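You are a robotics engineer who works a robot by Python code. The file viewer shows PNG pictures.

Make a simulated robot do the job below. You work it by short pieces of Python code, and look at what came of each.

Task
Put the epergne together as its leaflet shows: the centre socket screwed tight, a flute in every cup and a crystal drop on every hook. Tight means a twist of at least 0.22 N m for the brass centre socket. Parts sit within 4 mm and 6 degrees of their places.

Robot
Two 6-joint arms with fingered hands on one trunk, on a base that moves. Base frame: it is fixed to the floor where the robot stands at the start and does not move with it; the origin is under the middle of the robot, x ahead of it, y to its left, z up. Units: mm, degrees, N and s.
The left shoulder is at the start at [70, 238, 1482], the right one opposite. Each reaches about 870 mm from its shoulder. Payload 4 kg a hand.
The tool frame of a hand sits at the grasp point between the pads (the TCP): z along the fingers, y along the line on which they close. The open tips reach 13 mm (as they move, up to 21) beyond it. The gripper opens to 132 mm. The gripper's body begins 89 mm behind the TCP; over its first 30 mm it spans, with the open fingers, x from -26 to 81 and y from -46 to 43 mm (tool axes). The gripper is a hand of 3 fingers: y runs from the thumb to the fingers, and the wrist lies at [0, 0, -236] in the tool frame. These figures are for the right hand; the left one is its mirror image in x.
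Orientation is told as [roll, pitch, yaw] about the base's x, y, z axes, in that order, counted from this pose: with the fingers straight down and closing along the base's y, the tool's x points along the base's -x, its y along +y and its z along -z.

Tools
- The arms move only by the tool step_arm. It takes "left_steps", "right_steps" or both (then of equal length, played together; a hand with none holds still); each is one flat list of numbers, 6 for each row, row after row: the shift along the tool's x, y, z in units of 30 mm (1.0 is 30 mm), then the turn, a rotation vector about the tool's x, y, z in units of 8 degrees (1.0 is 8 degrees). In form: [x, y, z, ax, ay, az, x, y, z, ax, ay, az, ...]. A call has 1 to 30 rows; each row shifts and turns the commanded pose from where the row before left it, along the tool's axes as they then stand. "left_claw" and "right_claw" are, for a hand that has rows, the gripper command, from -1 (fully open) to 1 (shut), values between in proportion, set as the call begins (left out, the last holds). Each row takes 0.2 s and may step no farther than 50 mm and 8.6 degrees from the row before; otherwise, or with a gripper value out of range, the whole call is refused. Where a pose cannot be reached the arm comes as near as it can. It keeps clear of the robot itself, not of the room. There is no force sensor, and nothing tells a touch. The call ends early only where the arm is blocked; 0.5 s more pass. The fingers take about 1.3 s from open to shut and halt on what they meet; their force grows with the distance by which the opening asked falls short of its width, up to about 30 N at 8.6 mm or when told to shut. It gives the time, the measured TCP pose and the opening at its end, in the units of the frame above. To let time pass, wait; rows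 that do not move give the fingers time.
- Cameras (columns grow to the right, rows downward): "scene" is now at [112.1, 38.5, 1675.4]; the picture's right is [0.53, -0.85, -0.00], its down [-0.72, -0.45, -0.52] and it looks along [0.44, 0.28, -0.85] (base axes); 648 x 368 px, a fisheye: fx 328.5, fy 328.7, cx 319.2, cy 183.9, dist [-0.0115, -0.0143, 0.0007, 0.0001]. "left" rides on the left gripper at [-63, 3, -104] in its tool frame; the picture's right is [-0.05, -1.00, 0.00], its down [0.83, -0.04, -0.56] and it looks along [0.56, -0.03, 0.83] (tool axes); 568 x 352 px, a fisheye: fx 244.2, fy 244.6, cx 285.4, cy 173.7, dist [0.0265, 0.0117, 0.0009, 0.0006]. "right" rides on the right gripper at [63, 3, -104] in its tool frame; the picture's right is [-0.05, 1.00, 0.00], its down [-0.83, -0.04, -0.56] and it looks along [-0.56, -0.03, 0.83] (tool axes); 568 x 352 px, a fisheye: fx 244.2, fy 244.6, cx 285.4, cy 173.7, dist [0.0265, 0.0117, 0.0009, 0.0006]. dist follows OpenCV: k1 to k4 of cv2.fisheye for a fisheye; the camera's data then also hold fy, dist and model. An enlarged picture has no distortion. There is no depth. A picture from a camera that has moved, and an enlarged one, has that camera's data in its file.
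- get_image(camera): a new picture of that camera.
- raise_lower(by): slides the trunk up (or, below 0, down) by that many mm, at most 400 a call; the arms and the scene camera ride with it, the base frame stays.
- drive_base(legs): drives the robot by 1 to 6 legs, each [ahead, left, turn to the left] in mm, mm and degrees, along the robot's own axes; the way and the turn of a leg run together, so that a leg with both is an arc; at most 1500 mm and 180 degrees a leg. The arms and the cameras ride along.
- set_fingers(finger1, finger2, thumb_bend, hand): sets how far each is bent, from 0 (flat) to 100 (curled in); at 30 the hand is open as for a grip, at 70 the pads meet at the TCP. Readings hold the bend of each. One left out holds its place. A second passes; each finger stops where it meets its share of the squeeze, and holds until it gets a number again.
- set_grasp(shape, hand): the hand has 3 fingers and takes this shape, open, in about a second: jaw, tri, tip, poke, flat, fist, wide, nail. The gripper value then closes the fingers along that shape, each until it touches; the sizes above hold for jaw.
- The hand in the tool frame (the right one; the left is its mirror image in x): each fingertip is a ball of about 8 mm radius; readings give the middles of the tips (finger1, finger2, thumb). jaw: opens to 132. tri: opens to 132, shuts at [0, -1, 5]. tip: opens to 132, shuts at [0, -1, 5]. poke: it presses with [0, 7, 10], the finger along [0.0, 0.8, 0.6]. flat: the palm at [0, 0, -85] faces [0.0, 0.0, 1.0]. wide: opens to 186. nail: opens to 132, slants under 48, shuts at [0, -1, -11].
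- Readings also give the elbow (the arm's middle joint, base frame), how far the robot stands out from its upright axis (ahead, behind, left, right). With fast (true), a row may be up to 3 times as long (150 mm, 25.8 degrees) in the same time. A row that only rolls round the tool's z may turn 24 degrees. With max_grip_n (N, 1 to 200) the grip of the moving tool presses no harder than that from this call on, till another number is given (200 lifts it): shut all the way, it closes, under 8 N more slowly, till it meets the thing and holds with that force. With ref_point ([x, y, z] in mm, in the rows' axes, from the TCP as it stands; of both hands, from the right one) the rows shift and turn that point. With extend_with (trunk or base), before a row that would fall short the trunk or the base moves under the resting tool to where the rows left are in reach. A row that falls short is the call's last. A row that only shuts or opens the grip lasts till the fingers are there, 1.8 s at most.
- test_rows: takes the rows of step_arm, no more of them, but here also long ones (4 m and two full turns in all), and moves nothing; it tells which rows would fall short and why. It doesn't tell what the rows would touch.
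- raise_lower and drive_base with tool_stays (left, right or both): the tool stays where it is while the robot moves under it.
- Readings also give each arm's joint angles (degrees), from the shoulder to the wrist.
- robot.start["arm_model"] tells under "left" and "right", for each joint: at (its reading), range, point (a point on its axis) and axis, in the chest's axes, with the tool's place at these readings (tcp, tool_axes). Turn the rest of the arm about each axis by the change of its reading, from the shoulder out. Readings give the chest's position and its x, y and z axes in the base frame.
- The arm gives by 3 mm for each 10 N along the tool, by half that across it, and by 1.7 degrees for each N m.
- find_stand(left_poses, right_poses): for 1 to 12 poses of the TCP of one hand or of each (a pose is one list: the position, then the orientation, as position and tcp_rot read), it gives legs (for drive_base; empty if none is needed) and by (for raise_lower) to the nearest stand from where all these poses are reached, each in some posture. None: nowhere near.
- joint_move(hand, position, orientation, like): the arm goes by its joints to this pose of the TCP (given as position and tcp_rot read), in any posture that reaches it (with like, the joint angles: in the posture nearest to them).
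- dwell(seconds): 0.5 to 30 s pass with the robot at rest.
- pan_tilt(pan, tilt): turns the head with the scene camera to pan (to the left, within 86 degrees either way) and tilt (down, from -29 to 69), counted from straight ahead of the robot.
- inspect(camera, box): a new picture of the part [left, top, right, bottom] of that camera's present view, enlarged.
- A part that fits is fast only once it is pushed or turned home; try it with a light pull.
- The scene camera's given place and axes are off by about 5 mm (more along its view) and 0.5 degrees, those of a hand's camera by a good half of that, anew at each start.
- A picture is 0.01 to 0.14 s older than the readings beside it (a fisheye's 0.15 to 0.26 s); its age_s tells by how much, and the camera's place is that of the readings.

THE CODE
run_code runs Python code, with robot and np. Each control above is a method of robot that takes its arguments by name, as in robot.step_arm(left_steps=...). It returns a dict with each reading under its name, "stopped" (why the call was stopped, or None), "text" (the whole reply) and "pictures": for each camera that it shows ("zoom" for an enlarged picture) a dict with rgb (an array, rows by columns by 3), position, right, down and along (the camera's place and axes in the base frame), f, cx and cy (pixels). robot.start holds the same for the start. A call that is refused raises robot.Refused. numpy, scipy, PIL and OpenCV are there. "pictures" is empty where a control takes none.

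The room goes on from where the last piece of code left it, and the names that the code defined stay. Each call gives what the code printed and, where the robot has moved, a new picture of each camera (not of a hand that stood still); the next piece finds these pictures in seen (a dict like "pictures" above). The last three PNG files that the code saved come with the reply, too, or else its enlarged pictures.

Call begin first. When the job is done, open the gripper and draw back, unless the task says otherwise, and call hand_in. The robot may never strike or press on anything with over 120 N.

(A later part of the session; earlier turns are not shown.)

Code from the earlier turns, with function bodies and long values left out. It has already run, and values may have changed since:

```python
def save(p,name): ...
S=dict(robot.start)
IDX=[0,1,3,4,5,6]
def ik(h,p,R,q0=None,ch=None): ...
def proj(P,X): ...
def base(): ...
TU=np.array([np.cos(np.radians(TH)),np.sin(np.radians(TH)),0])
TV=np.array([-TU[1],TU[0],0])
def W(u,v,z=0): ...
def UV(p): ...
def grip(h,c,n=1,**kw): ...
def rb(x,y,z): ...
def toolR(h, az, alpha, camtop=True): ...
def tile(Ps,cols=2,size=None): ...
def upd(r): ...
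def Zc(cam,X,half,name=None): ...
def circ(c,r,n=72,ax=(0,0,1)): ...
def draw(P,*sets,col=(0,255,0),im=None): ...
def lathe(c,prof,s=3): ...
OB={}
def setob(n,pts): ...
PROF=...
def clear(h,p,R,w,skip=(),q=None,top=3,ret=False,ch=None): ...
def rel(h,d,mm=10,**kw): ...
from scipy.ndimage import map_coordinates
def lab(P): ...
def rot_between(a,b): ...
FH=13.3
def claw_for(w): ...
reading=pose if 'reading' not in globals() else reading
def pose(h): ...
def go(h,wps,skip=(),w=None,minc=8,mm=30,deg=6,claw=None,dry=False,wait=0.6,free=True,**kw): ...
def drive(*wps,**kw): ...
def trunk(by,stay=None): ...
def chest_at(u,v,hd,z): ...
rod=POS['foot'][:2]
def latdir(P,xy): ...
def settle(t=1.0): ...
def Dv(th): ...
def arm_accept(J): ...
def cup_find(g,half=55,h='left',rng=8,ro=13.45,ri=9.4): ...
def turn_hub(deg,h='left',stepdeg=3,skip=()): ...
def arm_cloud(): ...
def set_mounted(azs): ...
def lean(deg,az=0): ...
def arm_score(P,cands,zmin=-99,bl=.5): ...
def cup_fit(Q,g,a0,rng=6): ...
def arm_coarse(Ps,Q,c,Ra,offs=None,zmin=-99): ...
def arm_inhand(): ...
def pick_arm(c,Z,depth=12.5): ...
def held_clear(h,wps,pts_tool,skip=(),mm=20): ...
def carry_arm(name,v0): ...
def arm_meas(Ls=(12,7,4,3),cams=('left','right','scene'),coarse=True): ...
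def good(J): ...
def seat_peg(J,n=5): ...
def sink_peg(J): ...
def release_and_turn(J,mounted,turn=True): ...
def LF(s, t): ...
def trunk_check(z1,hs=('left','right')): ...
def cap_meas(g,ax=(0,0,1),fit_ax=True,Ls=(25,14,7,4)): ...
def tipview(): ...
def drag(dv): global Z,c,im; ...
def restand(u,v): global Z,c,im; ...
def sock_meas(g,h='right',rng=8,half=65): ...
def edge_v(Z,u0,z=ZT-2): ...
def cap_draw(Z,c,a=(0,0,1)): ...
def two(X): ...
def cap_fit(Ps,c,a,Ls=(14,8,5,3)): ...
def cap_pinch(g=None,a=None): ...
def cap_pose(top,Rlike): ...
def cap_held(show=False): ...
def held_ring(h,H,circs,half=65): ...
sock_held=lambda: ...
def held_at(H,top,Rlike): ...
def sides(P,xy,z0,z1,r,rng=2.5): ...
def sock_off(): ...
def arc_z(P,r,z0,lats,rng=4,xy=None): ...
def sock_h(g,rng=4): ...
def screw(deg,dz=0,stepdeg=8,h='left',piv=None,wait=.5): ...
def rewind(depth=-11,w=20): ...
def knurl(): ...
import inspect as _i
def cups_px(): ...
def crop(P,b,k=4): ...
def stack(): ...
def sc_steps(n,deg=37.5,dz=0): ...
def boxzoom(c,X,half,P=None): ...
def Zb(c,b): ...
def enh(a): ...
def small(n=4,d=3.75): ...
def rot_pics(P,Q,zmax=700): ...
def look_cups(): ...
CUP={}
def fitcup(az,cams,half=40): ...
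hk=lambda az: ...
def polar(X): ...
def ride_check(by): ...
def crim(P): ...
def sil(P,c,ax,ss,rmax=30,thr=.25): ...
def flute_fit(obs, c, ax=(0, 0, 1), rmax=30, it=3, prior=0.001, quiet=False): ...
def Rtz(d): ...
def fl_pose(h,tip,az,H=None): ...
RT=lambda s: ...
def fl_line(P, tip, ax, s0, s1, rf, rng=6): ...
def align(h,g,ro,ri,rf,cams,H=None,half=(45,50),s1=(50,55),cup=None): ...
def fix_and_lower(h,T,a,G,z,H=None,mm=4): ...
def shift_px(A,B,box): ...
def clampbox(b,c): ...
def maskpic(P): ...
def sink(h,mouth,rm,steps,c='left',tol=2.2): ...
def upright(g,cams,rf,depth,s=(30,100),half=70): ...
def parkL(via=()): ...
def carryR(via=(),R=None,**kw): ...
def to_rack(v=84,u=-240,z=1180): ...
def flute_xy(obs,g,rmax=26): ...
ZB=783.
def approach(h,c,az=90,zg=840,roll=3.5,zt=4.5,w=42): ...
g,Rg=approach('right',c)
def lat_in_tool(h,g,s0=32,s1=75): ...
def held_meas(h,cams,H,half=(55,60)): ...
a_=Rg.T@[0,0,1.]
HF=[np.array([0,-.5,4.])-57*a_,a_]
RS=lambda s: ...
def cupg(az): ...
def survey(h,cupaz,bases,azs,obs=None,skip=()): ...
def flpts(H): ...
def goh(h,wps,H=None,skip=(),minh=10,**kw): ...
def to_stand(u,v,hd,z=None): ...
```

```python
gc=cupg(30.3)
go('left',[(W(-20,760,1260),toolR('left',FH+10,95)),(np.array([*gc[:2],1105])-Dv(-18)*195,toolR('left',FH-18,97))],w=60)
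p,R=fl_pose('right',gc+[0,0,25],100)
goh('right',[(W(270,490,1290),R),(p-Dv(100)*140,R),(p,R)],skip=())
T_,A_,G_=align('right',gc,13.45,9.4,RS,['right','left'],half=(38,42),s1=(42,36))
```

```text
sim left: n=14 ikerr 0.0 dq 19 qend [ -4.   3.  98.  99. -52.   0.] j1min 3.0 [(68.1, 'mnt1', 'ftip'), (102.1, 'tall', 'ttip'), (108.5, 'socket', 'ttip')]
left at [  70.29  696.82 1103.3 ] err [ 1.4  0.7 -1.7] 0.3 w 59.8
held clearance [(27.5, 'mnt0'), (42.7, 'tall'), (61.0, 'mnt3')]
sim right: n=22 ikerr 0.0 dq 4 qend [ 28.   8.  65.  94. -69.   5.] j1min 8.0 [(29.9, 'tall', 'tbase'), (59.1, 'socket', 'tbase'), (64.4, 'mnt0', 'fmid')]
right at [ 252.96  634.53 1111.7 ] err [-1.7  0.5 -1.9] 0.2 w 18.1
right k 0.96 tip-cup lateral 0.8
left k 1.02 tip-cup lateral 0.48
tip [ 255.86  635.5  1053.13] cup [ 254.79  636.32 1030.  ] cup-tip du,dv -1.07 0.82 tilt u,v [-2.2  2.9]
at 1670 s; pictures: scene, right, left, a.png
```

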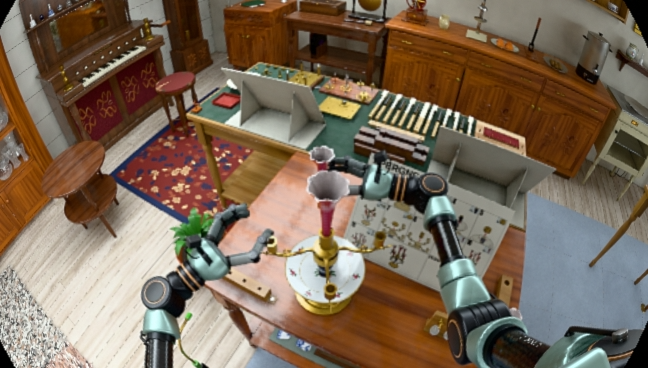

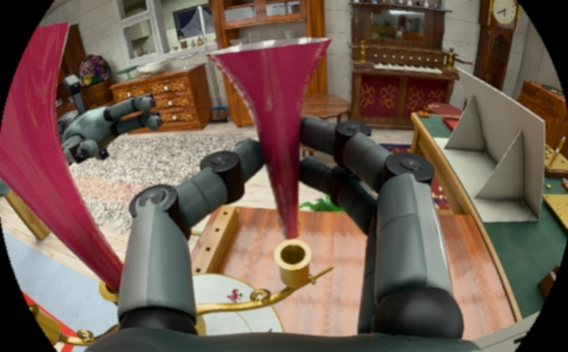

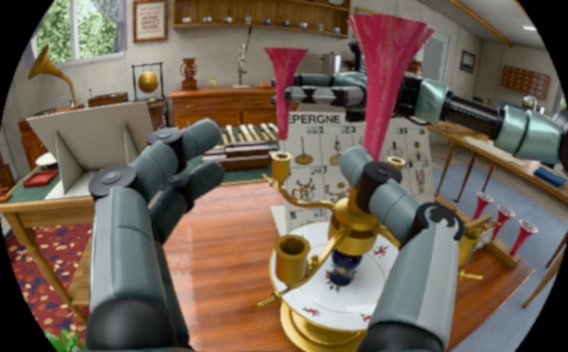

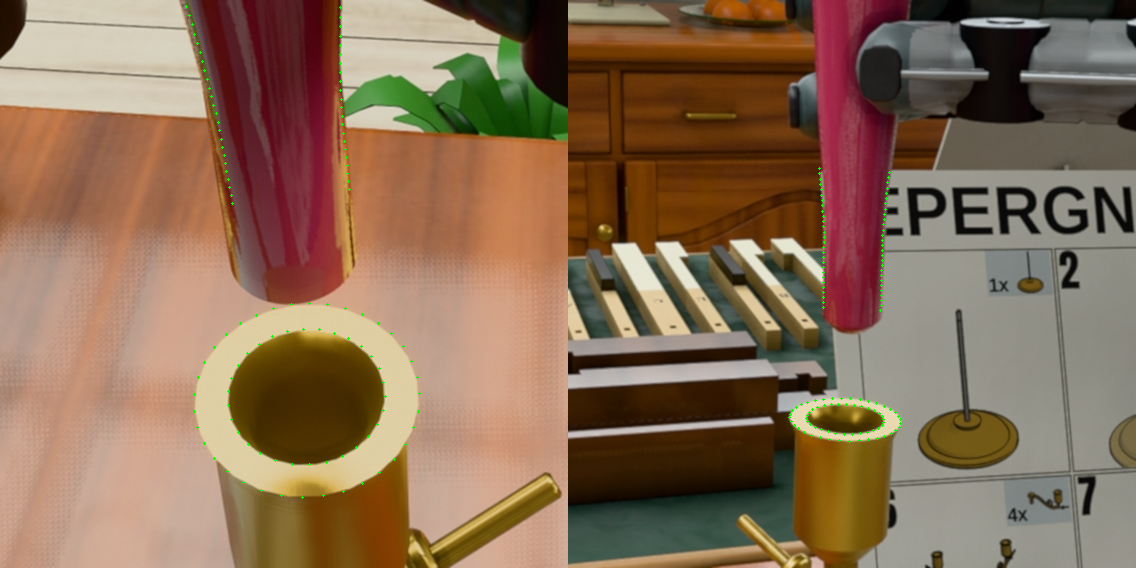

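```python
src=_i.getsource(fl_line).replace("(.96,.98,1,1.02,1.04)","(.985,1,1.015,1.03)").replace("np.linspace(s0,s1,28)","np.linspace(s0,s1,44)").replace("-rng-16,rng+16","-rng-22,rng+22"); exec(src)
src=_i.getsource(align).replace("(tip+ax*22+g)/2","(tip+ax*s1[min(k,1)]*.8+g)/2"); exec(src)
T_,A_,G_=align('right',gc,13.45,9.4,RS,['right','left'],half=(62,52),s1=(84,84))
```

```text
right k 0.985 tip-cup lateral 0.21
left k 0.985 tip-cup lateral 0.16
tip [ 255.03  636.14 1053.13] cup [ 254.74  636.39 1030.  ] cup-tip du,dv -0.29 0.25 tilt u,v [-1.1  1.5]
at 1670 s; pictures: a.png
```

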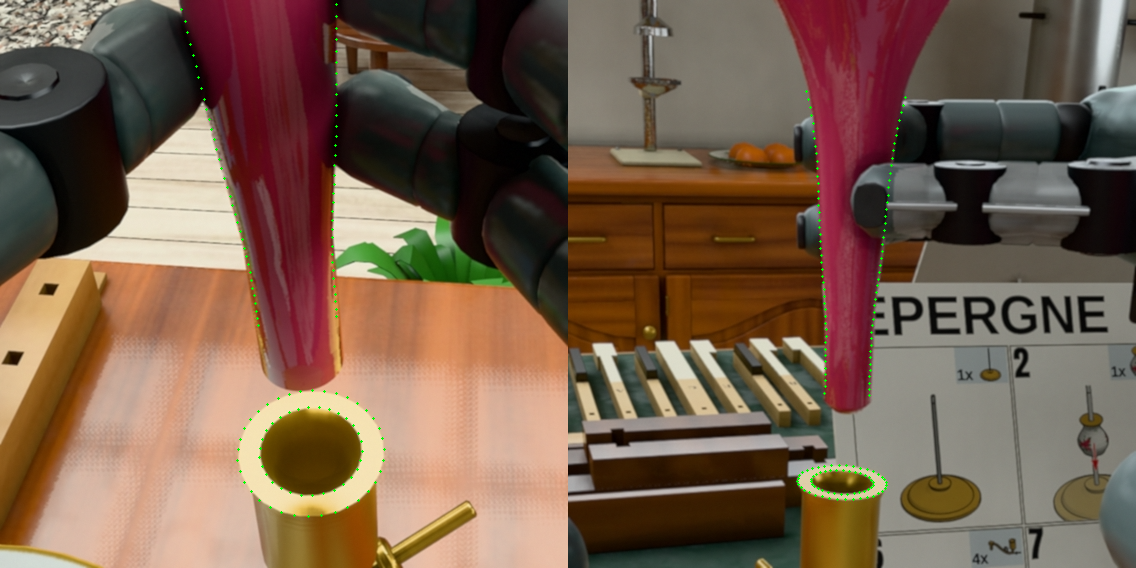

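```python
fix_and_lower('right',T_,A_,G_,1035)
T_,A_,G_=align('right',G_,13.45,9.4,RS,['right','left'],half=(62,52),s1=(84,84))
def enter(h,T,G,z):
    d=np.r_[(G-T)[:2],0]
    if np.linalg.norm(d)>.5: rel(h,d*.85,mm=1)
    rel(h,[0,0,z-T[2]],mm=2); settle(.6)
if np.linalg.norm((G_-T_)[:2])<2.5:
    enter('right',T_,G_,1018); save(tile([Zc('right',G_+[0,0,5],35),Zc('left',G_+[0,0,15],45)],2),'b.png')
```

```text
right k 1 tip-cup lateral 1.52
left k 1 tip-cup lateral -0.3
tip [ 255.12  636.37 1036.56] cup [ 253.49  636.6  1030.  ] cup-tip du,dv -1.63 0.23 tilt u,v [-0.1 -0.1]
at 1676 s; pictures: scene, right, a.png, b.png
```

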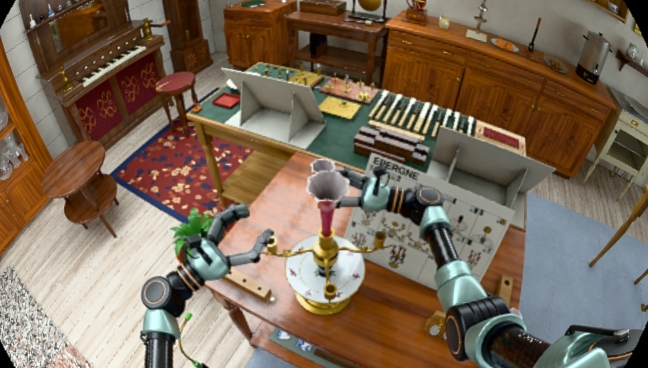

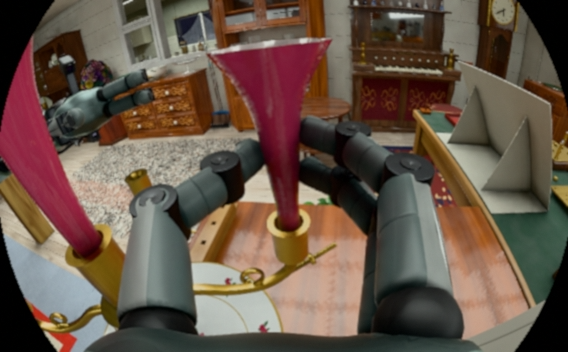

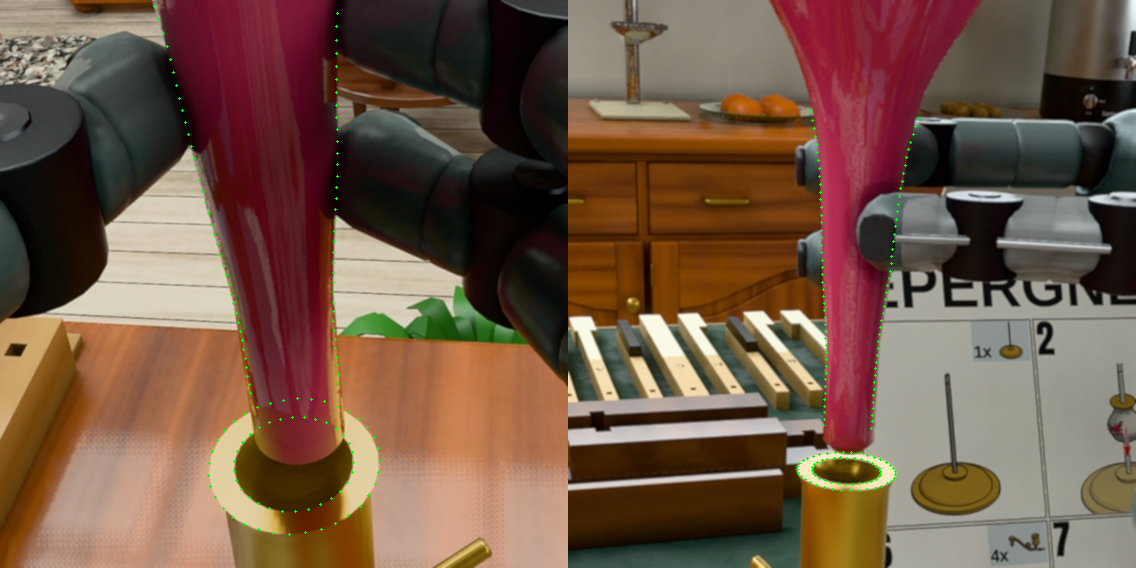

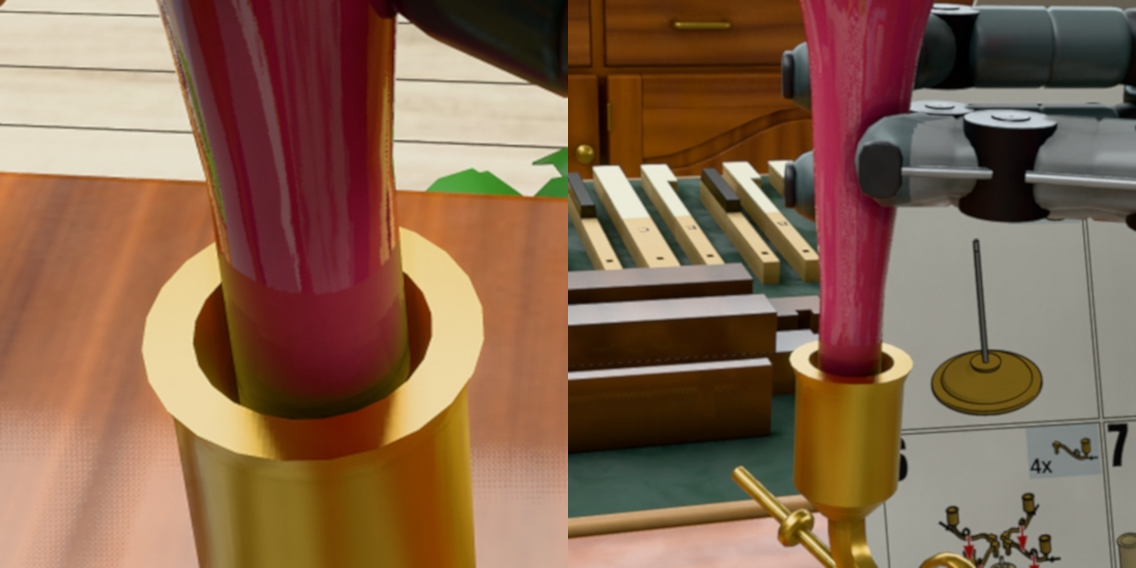

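```python
p,R=reading('right'); Z0,Z=sink('right',p+R@(HF[0]+112*HF[1]),27,[4,3,2,2,2,2,2,2],c='left',tol=1.5); print('tip z',(reading('right')[0]+reading('right')[1]@HF[0])[2])
save(tile([Zc('right',G_+[0,0,5],35),Zc('left',G_+[0,0,15],45),Z],3),'b.png')
```

```text
hand 4 flute 3.4 side -0.5 0.99 w 18.1 dz 1.1
hand 7 flute 7.0 side -0.2 0.98 w 18.0 dz 0.2
hand 9 flute 9.6 side 0.2 0.97 w 18.0 dz 0.9
hand 11 flute 11.0 side -0.4 0.96 w 18.0 dz -0.5
hand 13 flute 13.2 side 0.3 0.95 w 18.0 dz 0.6
hand 15 flute 14.4 side -0.0 0.94 w 18.0 dz 1.0
hand 17 flute 16.3 side -0.2 0.94 w 18.0 dz 2.3
hand 19 flute 17.1 side -0.6 0.92 w 17.5 dz 4.4
bottomed
tip z 1002.7704618676825
at 1687 s; pictures: scene, right, b.png
```

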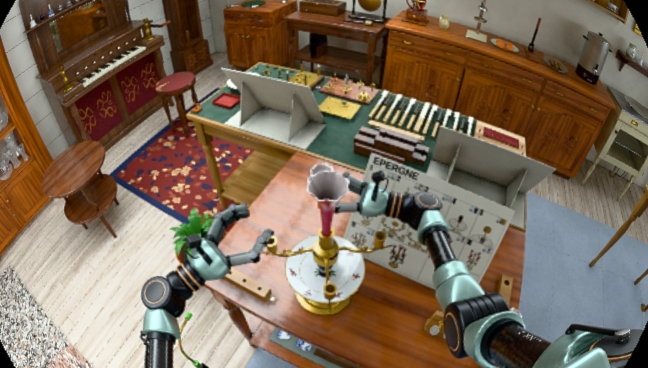

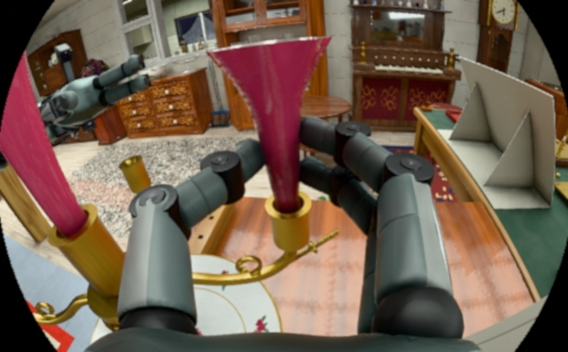

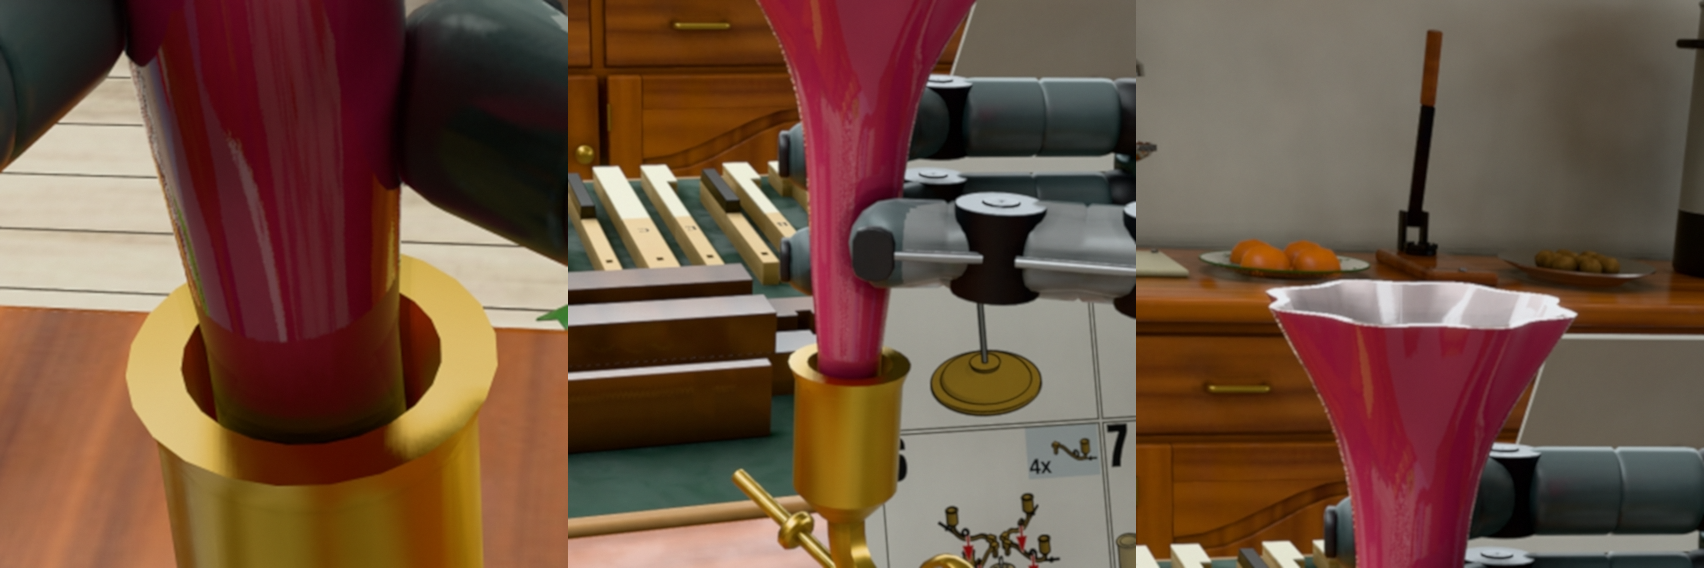

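```python
def release(h,G,cams,back=75):
    rel(h,[0,0,2],mm=1); grip(h,claw_for(26),n=4); grip(h,claw_for(42),n=3); settle(.6)
    p,R=pose(h); go(h,[(p-R[:,2]*back+[0,0,15],None)],w=42,mm=10,minc=3)
    return upright(G,cams,RS,26,s=(30,84),half=55)
release('right',G_,['right','left']); setob('fl30',lathe([*G_[:2],1004],PROF['flute'])); CUP[30]=G_.copy()
```

```text
right width 25.7 bend [62.0, 62.0, 62.0] tips [[12.3, 21.0, 5.9], [-11.7, 21.3, 5.0], [-0.4, -21.9, 3.5]]
right width 41.9 bend [57.0, 57.0, 57.0] tips [[12.0, 28.9, 6.5], [-11.9, 28.6, 5.3], [0.1, -29.5, 4.0]]
sim right: n=8 ikerr 0.0 dq 2 qend [ 23.  15.  61. 106. -73.  -3.] j1min 7.0 [(16.5, 'mnt0', 'ftip'), (20.0, 'socket', 'tbase'), (26.7, 'mnt3', 'palm')]
right at [ 265.44  557.8  1074.8 ] err [-0.5 -1.5  1.2] 0.2 w 41.9
right offset 0.8 slope 0.2 1.03
left offset 0.4 slope -0.2 1
tilt u,v [0.2 0.2]
at 1693 s; pictures: scene, right, a.png
```

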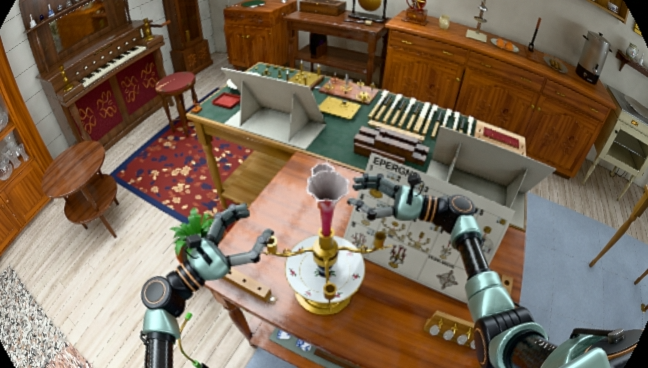

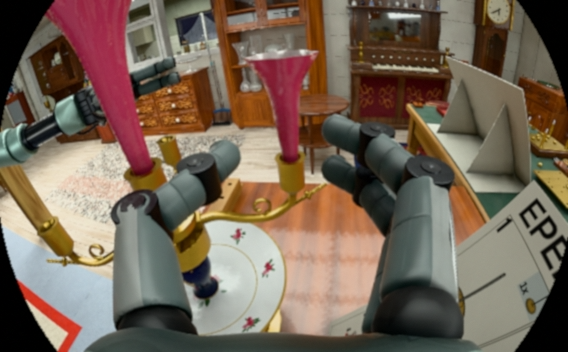

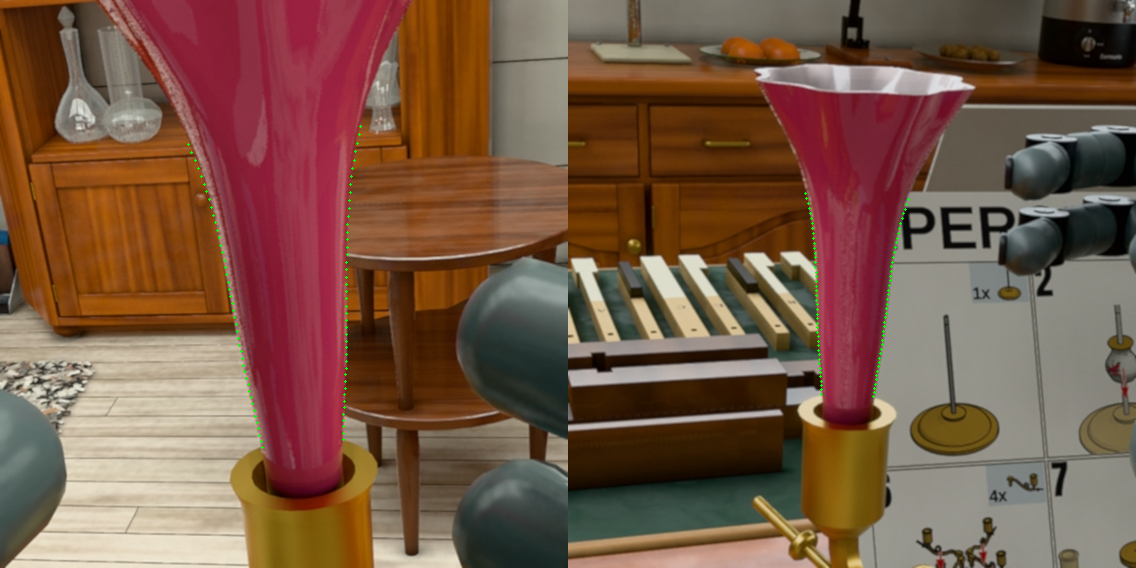

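```python
def leave_stand(viaL,viaR):
    hd=base()[2]; dz=1478-S['chest position'][2]
    go('left',list(viaL)+[(rb(600,260,1418-dz),toolR('left',hd,90))])
    go('right',list(viaR))
    if abs(dz)>10:
        assert ride_check(dz)>20; trunk(dz)
p,R=pose('right')
leave_stand([(W(-20,760,1240),toolR('left',FH+10,95))],[(p-R[:,2]*60+[0,0,45],None),(W(280,400,1140),None),(W(260,400,1215),None)])
carryR()
def look_rack(u):
    go('right',[(W(u,-60,1250),toolR('right',FH+90,87))])
    assert ride_check(1180-S['chest position'][2])>25; trunk(1180-S['chest position'][2])
    go('right',[(W(u,-40,845),toolR('right',FH+90,88))],w=54)
    Z1=Zc('right',W(u,68,845),70); Z3=Zc('scene',W(u,68,855),60); save(tile([Z1,Z3],2),'a.png')
    return flute_xy([(Z1,np.arange(6,50,2)),(Z3,np.arange(0,40,1))],W(u,67.6,810))
to_rack(); c=look_rack(212.8)
```

```text
sim left: n=12 ikerr 0.0 dq 21 qend [ 11.  12. 135.   3. -56. 100.] j1min 3.0 [(94.8, 'mnt1', 'ftip'), (112.3, 'tall', 'ttip'), (132.1, 'socket', 'ttip')]
left at [  12.69  888.72 1343.4 ] err [2.  1.4 0.1] 0.3 w 59.8
sim right: n=10 ikerr 0.0 dq 6 qend [  4.  51.  93. 138. -63.   9.] j1min 16.0 [(50.0, 'mnt3', 'tbase'), (63.4, 'leaflet', 'wrist'), (65.0, 'fl30', 'ftip')]
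right at [ 260.34  397.98 1215.3 ] err [ 0.8 -1.9  0.3] 0.3 w 41.9
left (260.9, 'tall', 'tbase')
right (145.7, 'leaflet', 'wrist')
chest z 1474.7 L [  10.68  888.47 1418.2 ] R [ 259.23  398.96 1289.4 ]
sim right: n=5 ikerr 0.0 dq 7 qend [ 15.  25.  96. 111. -78.  21.] j1min 25.0 [(68.0, 'tall', 'ftip'), (172.7, 'fl30', 'ftip'), (211.8, 'leaflet', 'wrist')]
right at [ 172.28  511.9  1284.3 ] err [ 0.8 -1.1 -0.4] 0.2 w 41.9
base [-240.62   83.18] -0.4 t 1709.6
sim right: n=3 ikerr 0.0 dq 3 qend [  9.  27.  99. 114. -87.  17.] j1min 25.0 [(329.9, 'leaflet', 'ftip'), (346.5, 'flute2', 'ftip'), (357.2, 'flute1', 'ftip')]
right at [ 212.18  -61.77 1252.4 ] err [-0.2 -1.9  2.4] 0.2 w 41.6
left (54.9, 'table', 'elbow')
right (102.8, 'flute2', 'ftip')
chest z 1182.9 L [ 364.36  338.56 1124.8 ] R [212.55 -62.37 958.1 ]
sim right: n=4 ikerr 0.0 dq 5 qend [  8.  17.  82. 105. -93.  -0.] j1min 17.0 [(54.7, 'table', 'ftip'), (77.4, 'fluterack', 'ftip'), (78.6, 'flute2', 'ftip')]
right at [213.69 -37.57 843.5 ] err [ 0.3  2.6 -1.5] 0.2 w 41.6
Traceback (most recent call last):
  File "code297", line 16, in <module>
    to_rack(); c=look_rack(212.8)
                 ~~~~~~~~~^^^^^^^
  File "code297", line 15, in look_rack
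    return flute_xy([(Z1,np.arange(6,50,2)),(Z3,np.arange(0,40,1))],W(u,67.6,810))
  File "code287", line 6, in flute_xy
    M=[m for m in sil(P,g,[0,0,1.],ss,rmax) if abs(m[2]-RS(m[0]+g[2]-ZB))<1.0]; ms.append((M[0][5],np.median([m[1] for m in M]),len(M)))
                                                                                           ~^^^
IndexError: list index out of range
at 1719 s; pictures: scene, right, left, a.png
```

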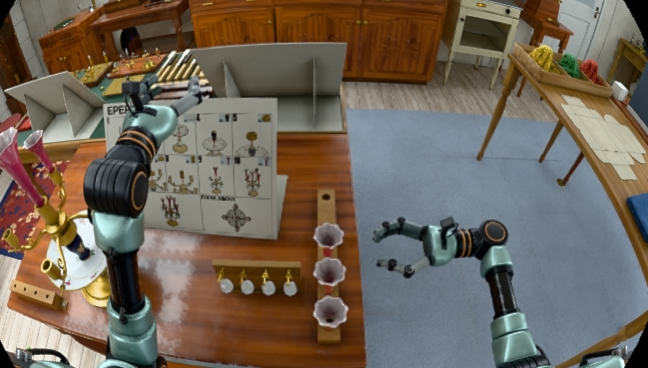

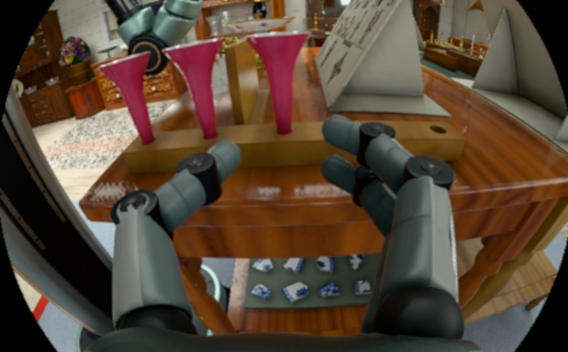

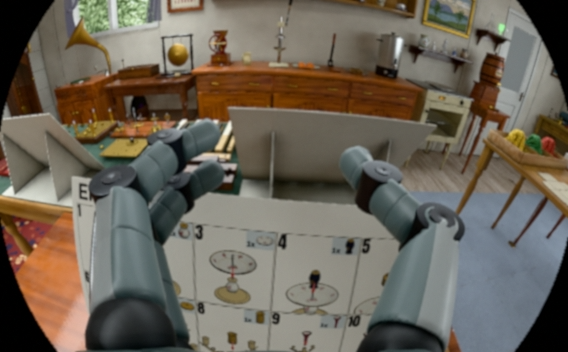

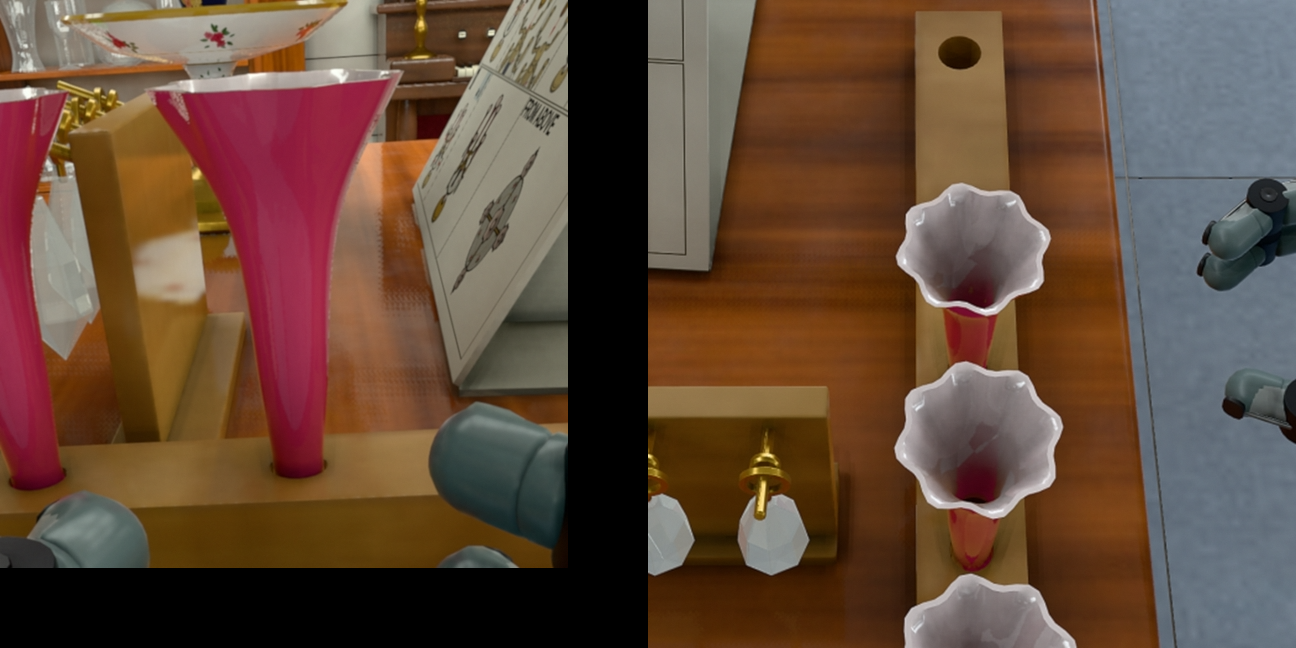

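```python
def flute_loc(h,u,v=67.6,rng=6):
    Z1=Zc(h,W(u,v,845),70); Z3=Zc('scene',W(u,v,880),45); tip=W(u,v,ZB)
    n,o,sl,k,pts=fl_line(Z1,tip,[0,0,1.],30,84,RS,rng=rng); m1=(n,o+sl*57)
    # mouth outline in the scene picture: an 8-lobed ring at z 894
    I=lab(Z3); th=np.linspace(0,2*np.pi,96,endpoint=False); U=np.c_[np.cos(th),np.sin(th),0*th]; best=(-1,)
    smp=lambda X:(lambda uv:np.stack([map_coordinates(I[...,j],[uv[...,1],uv[...,0]],order=1,mode='nearest') for j in range(3)],-1))(proj(Z3,X))
    oo=np.arange(-6,6.1,.5); D=np.array([a*TU+b*TV for a in oo for b in oo]); C=(W(u,v,894)+D)[:,None,:]
    for ph in np.arange(0,45,3.):
        r=(25.3+1.5*np.cos(8*(th-np.radians(ph))))[:,None]; sc=np.sqrt(np.linalg.norm(smp(C+U*(r-.7))-smp(C+U*(r+.7)),axis=-1)).mean(1); i=np.argmax(sc)
        if sc[i]>best[0]: best=(sc[i],D[i],C[i]+U*r)
    n2=latdir(Z3,tip); d=np.linalg.solve(np.array([m1[0][:2],n2[:2]]),[m1[1],best[1]@n2]); c=tip+np.r_[d,0]
    print('flute',UV(c),'slope',np.degrees(sl).round(1),'k',k,'mouth',UV(W(u,v,894)+best[1])); save(tile([draw(Z1,pts),draw(Z3,best[2])],2),'a.png'); return c
c=flute_loc('right',215)
```

```text
flute [213.46  67.22 783.  ] slope -0.3 k 0.985 mouth [215.5  67.1 894. ]
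at 1719 s; pictures: a.png
```

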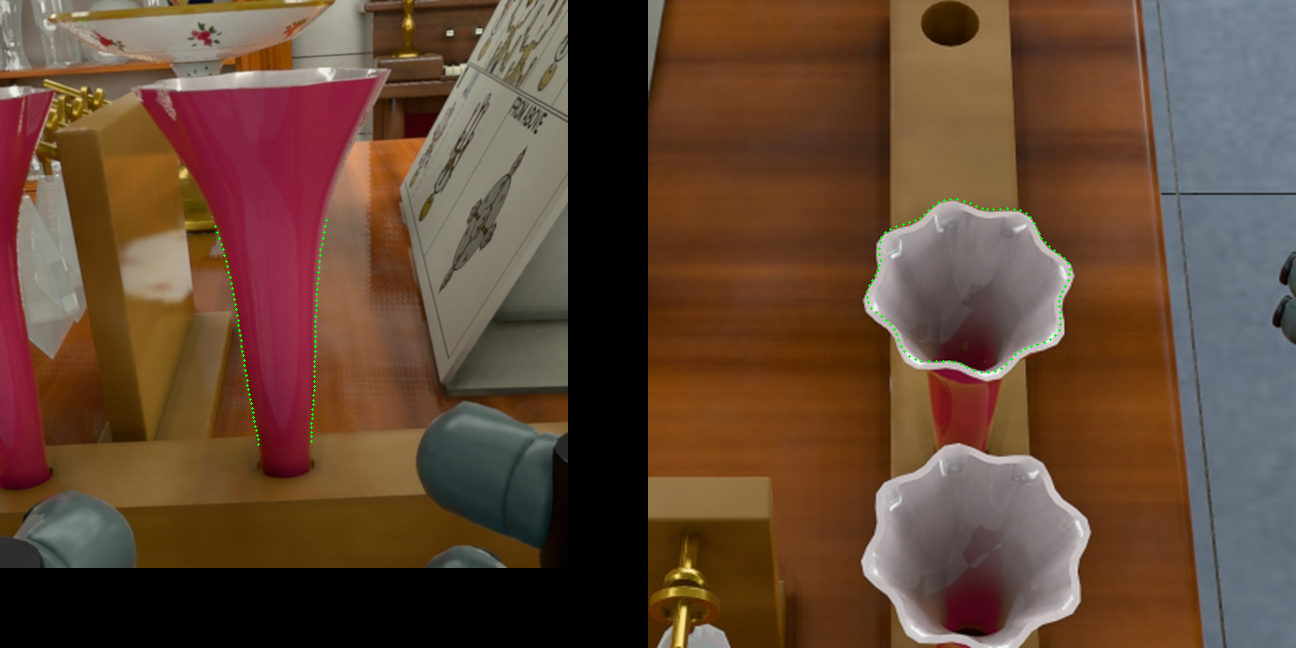

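```python
def pick_flute(h,c,key,az=90):
    global HF
    setob(key,lathe([*c[:2],783],PROF['flute'])); g,R=approach(h,c,az=az,zt=4.2)
    t,im=lat_in_tool(h,g); assert abs(t[1]+.5)<3 and abs(t[2]-4.2)<3
    rel(h,R[:,1]*(t[1]+.5)+R[:,2]*(t[2]-4.0)*.5,mm=1); grip(h,claw_for(27),n=3); grip(h,claw_for(13),n=6); settle(.5)
    assert 16<S[h+'_width']<22
    rel(h,[0,0,8],mm=2); settle(.5); print(S[h+'_width']); save(tile([im,Zc(h,g-[0,0,5],60),Zc('scene',g,45)],3),'b.png')
    assert 16<S[h+'_width']<22
    rel(h,[0,0,22],mm=3); rel(h,[0,0,100],mm=10); settle(.8); del OB[key]
    a_=R.T@[0,0,1.]; HF=[np.array([0,-.5,3.5])-58.5*a_,a_]
pick_flute('right',c,'flute2'); held_meas('right',['right','scene'],HF)
```

```text
right width 41.6 bend [57.0, 57.0, 57.0] tips [[12.0, 28.9, 6.5], [-11.9, 28.6, 5.3], [0.1, -29.5, 4.0]]
sim right: n=2 ikerr 0.0 dq 4 qend [  7.   9.  82.  99. -92.   3.] j1min 9.0 [(26.3, 'fluterack', 'ftip'), (34.3, 'table', 'fmid'), (38.4, 'flute2', 'ftip')]
right at [214.02  12.5  839.3 ] err [ 0.2 -0.5 -0.7] 0.3 w 41.6
sim right: n=7 ikerr 0.0 dq 1 qend [  7.   2.  83.  92. -91.   4.] j1min 2.0 [(9.1, 'fluterack', 'fmid'), (10.6, 'flute2', 'ttip'), (16.0, 'flute1', 'tmid')]
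right at [214.25  62.18 840.6 ] err [ 0.5 -0.8  0.6] 0.3 w 41.6
in tool [ 0.2  -0.6   3.99] k 1 slope -0.3
right width 27.4 bend [62.0, 62.0, 62.0] tips [[12.2, 20.3, 5.4], [-11.7, 21.7, 4.5], [0.0, -23.0, 3.4]]
right width 20.0 bend [65.0, 66.0, 65.0] tips [[12.5, 15.8, 4.1], [-11.6, 14.4, 4.0], [-0.6, -16.1, 2.8]]
20.0
tip [-58.3   4.    6.7] axis [ 1.   -0.03 -0.06] at pads [0.  2.2 3.3] w 18.3
at 1734 s; pictures: scene, right, b.png, a.png
```

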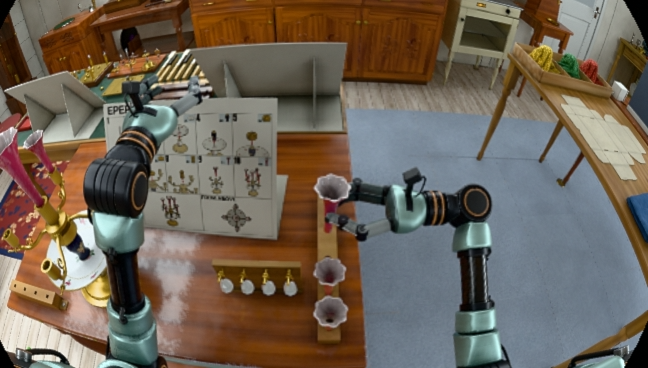

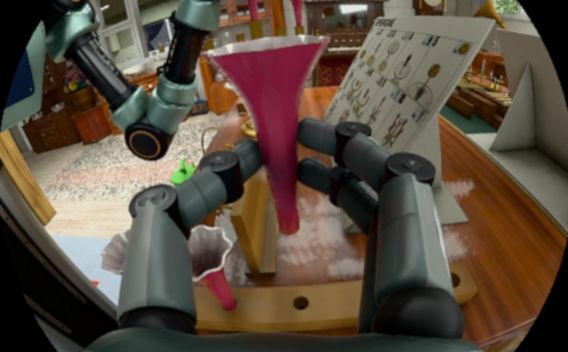

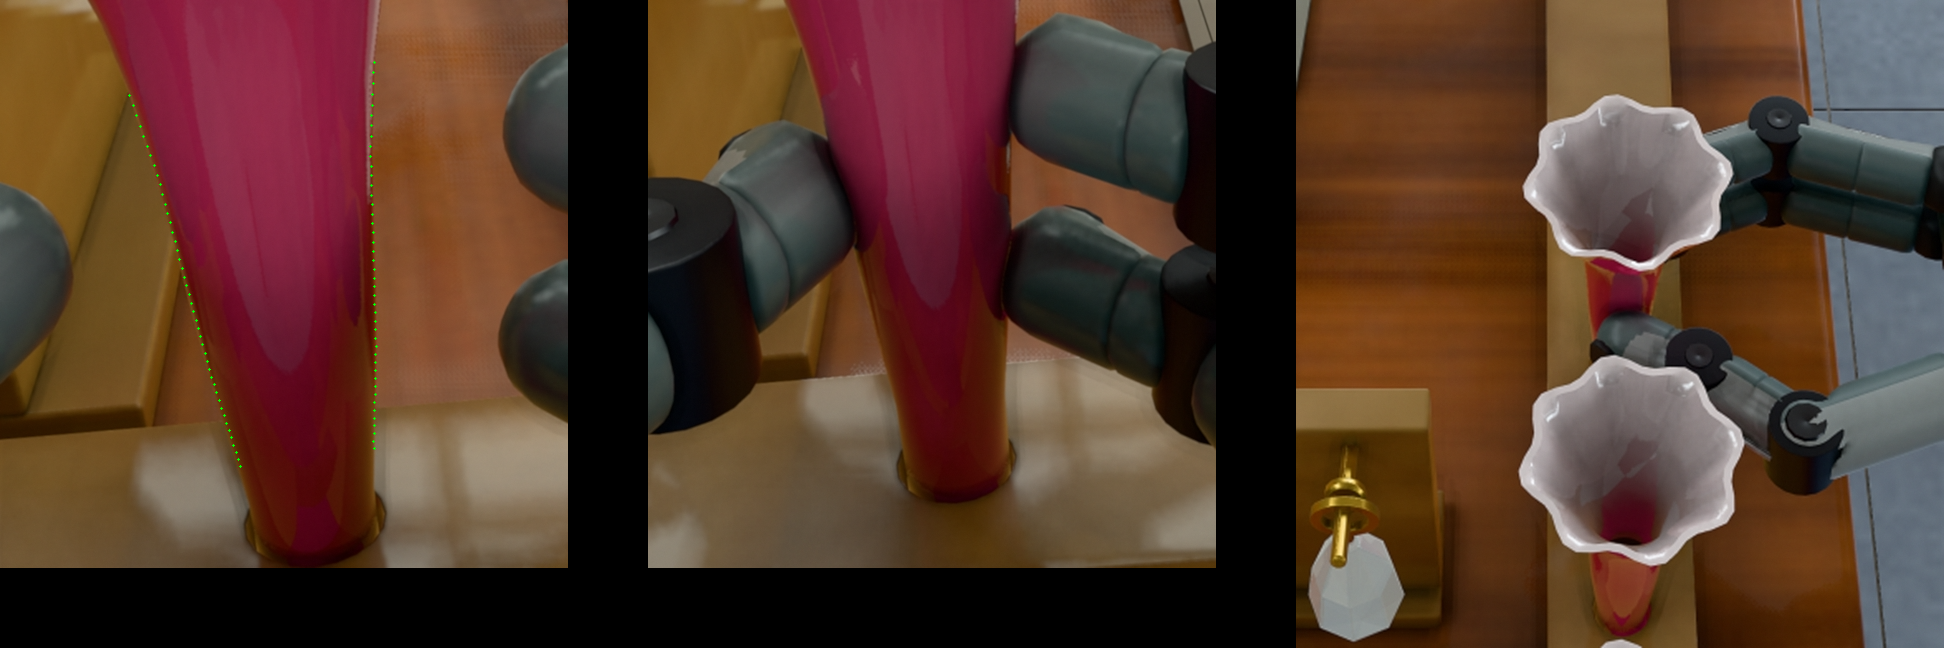

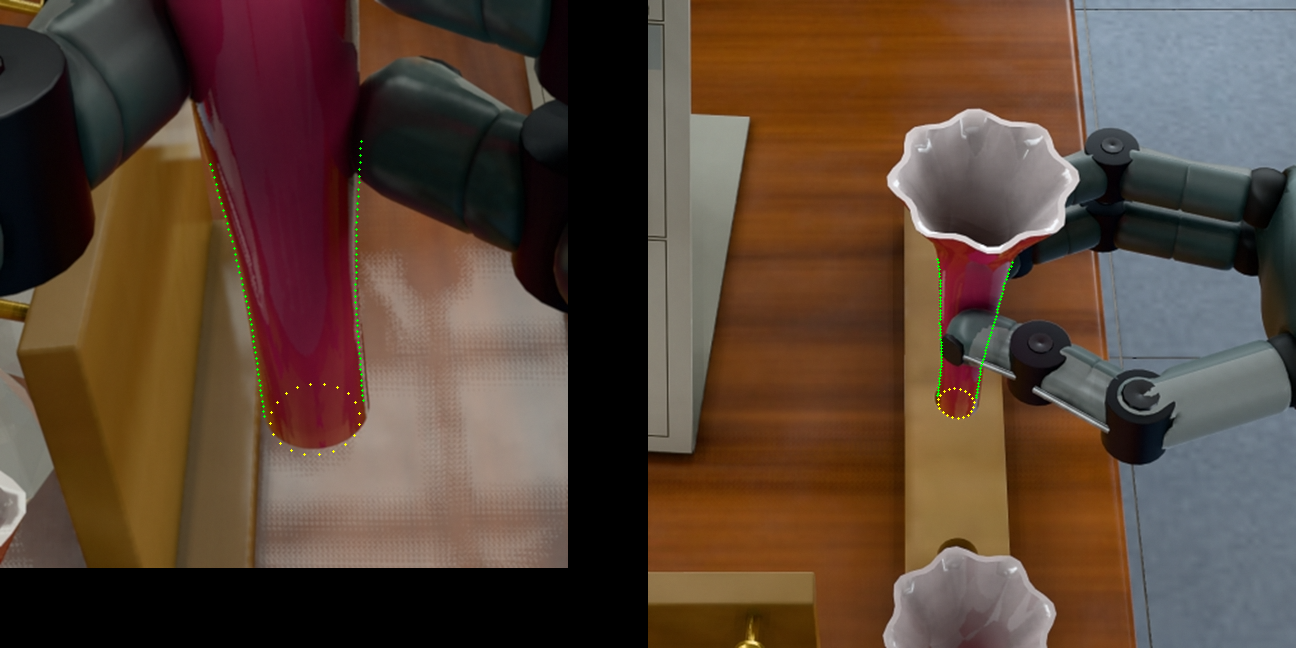

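```python
survey('right',300,[(-380,250,30,1420),(-380,220,30,1420),(-360,200,30,1400)],(70,80,90),obs=[(0,200,1105,97),(-12,200,1105,97)],skip=('mnt3',))
```

```text
(-380, 250, 30, 1420) 70 0.0 [  4.   3.  86.  87. -40.   7.] [(73.6, 'socket', 'ttip'), (80.9, 'tall', 'ttip'), (86.7, 'cap', 'ttip')]
(-380, 250, 30, 1420) 80 0.0 [ 10.   7.  79.  93. -51.   3.] [(78.0, 'socket', 'ttip'), (85.2, 'tall', 'ttip'), (90.1, 'cap', 'ttip')]
(-380, 250, 30, 1420) 90 0.0 [ 17.   9.  69.  97. -63.  -0.] [(82.7, 'socket', 'ttip'), (90.0, 'tall', 'ttip'), (93.8, 'cap', 'ttip')]
   obs 0 23.5 [-28. -23. 109.  93. -45. -24.] [(60.0, 'mnt2', 'ftip'), (129.0, 'socket', 'ftip')]
   obs -12 0.0 [-21. -12. 109.  91. -47.  -9.] [(61.9, 'mnt2', 'ftip'), (104.7, 'tall', 'ftip')]
(-380, 220, 30, 1420) 70 0.0 [  7.  -1.  83.  83. -40.   6.] [(73.6, 'socket', 'ttip'), (80.9, 'tall', 'ttip'), (86.7, 'cap', 'ttip')]
(-380, 220, 30, 1420) 80 0.0 [ 13.   3.  76.  90. -51.   3.] [(78.0, 'socket', 'ttip'), (85.2, 'tall', 'ttip'), (90.1, 'cap', 'ttip')]
(-380, 220, 30, 1420) 90 0.0 [ 20.   5.  66.  94. -62.  -1.] [(82.7, 'socket', 'ttip'), (90.0, 'tall', 'ttip'), (93.8, 'cap', 'ttip')]
   obs 0 4.7 [-28. -23. 111.  90. -42. -21.] [(60.0, 'mnt2', 'ftip'), (129.0, 'socket', 'ftip')]
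   obs -12 0.0 [-18.  -5. 108.  95. -44.  -8.] [(61.9, 'mnt2', 'ftip'), (104.7, 'tall', 'ftip')]
(-360, 200, 30, 1400) 70 0.0 [  5.  -6.  88.  75. -40.  12.] [(73.6, 'socket', 'ttip'), (80.9, 'tall', 'ttip'), (86.7, 'cap', 'ttip')]
(-360, 200, 30, 1400) 80 0.0 [ 11.  -1.  82.  82. -50.   8.] [(78.0, 'socket', 'ttip'), (85.2, 'tall', 'ttip'), (90.1, 'cap', 'ttip')]
(-360, 200, 30, 1400) 90 0.0 [ 17.   2.  73.  88. -61.   4.] [(82.7, 'socket', 'ttip'), (90.0, 'tall', 'ttip'), (93.8, 'cap', 'ttip')]
   obs 0 0.0 [-30. -20. 118.  88. -41. -14.] [(60.0, 'mnt2', 'ftip'), (129.0, 'socket', 'ftip')]
   obs -12 0.0 [-19.   1. 113.  98. -42.  -3.] [(61.9, 'mnt2', 'ftip'), (104.7, 'tall', 'ftip')]
at 1734 s; pictures: none, as the robot has not moved
```

```python
trunk(1478-S['chest position'][2]); goh('right',[(rb(520,-140,1290),fl_pose('right',[0,0,0],80)[1])])
to_stand(-370,205,30,1410)
gc=cupg(300.3)
go('left',[(W(-50,620,1270),toolR('left',FH+8,95)),(W(-30,530,1200),toolR('left',FH-14,97)),(np.array([*gc[:2],1108])-Dv(-14)*205,toolR('left',FH-14,97))],w=60)
p,R=fl_pose('right',gc+[0,0,25],80)
goh('right',[(p-Dv(80)*50+[0,0,120],R),(p-Dv(80)*20+[0,0,20],R),(p,R)],skip=())
T_,A_,G_=align('right',gc,13.45,9.4,RS,['right','left'],half=(62,52),s1=(84,84))
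```

```text
chest z 1474.9 L [ 362.95  338.28 1419.2 ] R [ 214.25   62.18 1265.5 ]
held clearance [(277.1, 'leaflet'), (317.5, 'flute1'), (334.2, 'droprack')]
sim right: n=8 ikerr 0.0 dq 3 qend [ 16.  26.  98. 109. -79.  26.] j1min 3.0 [(289.9, 'leaflet', 'fmid'), (314.1, 'flute0', 'elbow'), (345.0, 'flute1', 'elbow')]
right at [ 277.8   -58.89 1288.3 ] err [-0.9  1.4 -1.7] 0.3 w 18.2
base [-370.21  203.94] 29.9 t 1747.8
chest z 1410.6 L [  22.62  731.21 1418.9 ] R [ 149.05  345.79 1289.5 ]
sim left: n=15 ikerr 1.4 dq 39 qend [-17.   2. 110. 100. -43.  -4.] j1min 2.0 [(67.6, 'mnt2', 'ftip'), (104.5, 'tall', 'ftip'), (106.6, 'socket', 'ftip')]
Traceback (most recent call last):
  File "code301", line 4, in <module>
    go('left',[(W(-50,620,1270),toolR('left',FH+8,95)),(W(-30,530,1200),toolR('left',FH-14,97)),(np.array([*gc[:2],1108])-Dv(-14)*205,toolR('left',FH-14,97))],w=60)
    ~~^^^^^^^^^^^^^^^^^^^^^^^^^^^^^^^^^^^^^^^^^^^^^^^^^^^^^^^^^^^^^^^^^^^^^^^^^^^^^^^^^^^^^^^^^^^^^^^^^^^^^^^^^^^^^^^^^^^^^^^^^^^^^^^^^^^^^^^^^^^^^^^^^^^^^^^^^^^^^^
  File "code57", line 26, in go
    if e>3 or c<minc or dq>35: raise RuntimeError('path refused by my check')
                               ^^^^^^^^^^^^^^^^^^^^^^^^^^^^^^^^^^^^^^^^^^^^^^
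RuntimeError: path refused by my check
at 1751 s; pictures: scene, right, left
```

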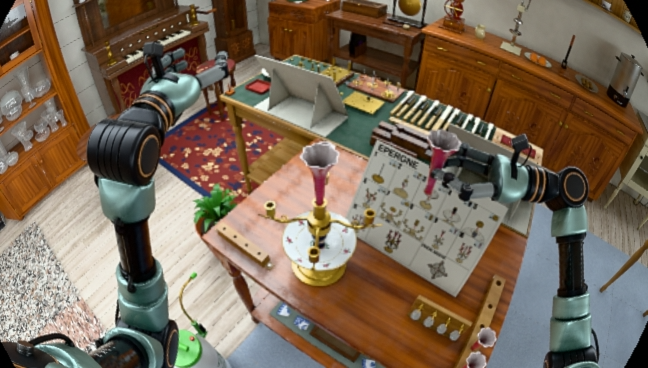

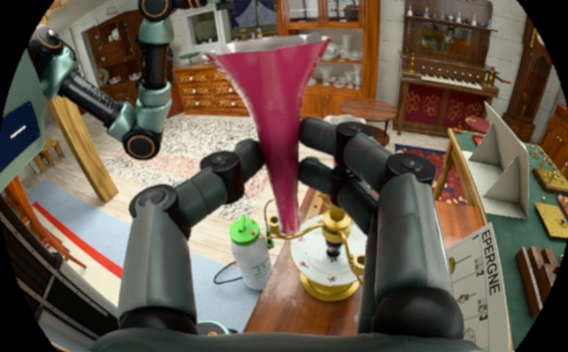

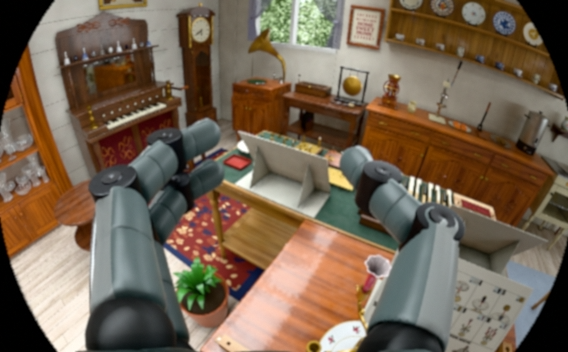

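```python
go('left',[(W(30,620,1380),toolR('left',FH-8,92)),(W(-10,540,1270),toolR('left',FH-14,97)),(np.array([*gc[:2],1108])-Dv(-14)*205,toolR('left',FH-14,97))],w=60)
p,R=fl_pose('right',gc+[0,0,25],80)
goh('right',[(p-Dv(80)*50+[0,0,120],R),(p-Dv(80)*20+[0,0,20],R),(p,R)],skip=())
T_,A_,G_=align('right',gc,13.45,9.4,RS,['right','left'],half=(62,52),s1=(84,84))
```

```text
sim left: n=18 ikerr 0.0 dq 12 qend [-17.   2. 110. 100. -43.  -4.] j1min 2.0 [(67.6, 'mnt2', 'ftip'), (90.5, 'tall', 'ftip'), (106.6, 'socket', 'ftip')]
left at [  11.39  521.57 1110.4 ] err [-0.8  0.1  2.4] 0.2 w 59.8
held clearance [(28.2, 'mnt3'), (63.5, 'tall'), (97.9, 'socket')]
sim right: n=16 ikerr 0.0 dq 6 qend [ 12.   0.  88.  78. -52.  17.] j1min 0.0 [(65.0, 'mnt3', 'ftip'), (86.7, 'tall', 'ttip'), (99.8, 'socket', 'ttip')]
right at [ 208.54  468.8  1115.1 ] err [0.1 0.1 1.4] 0.4 w 18.4
right k 1 tip-cup lateral -0.44
left k 1 tip-cup lateral -0.3
tip [ 209.56  472.49 1056.37] cup [ 209.97  472.09 1030.  ] cup-tip du,dv 0.41 -0.4 tilt u,v [0.3 0.8]
at 1761 s; pictures: scene, right, left, a.png
```

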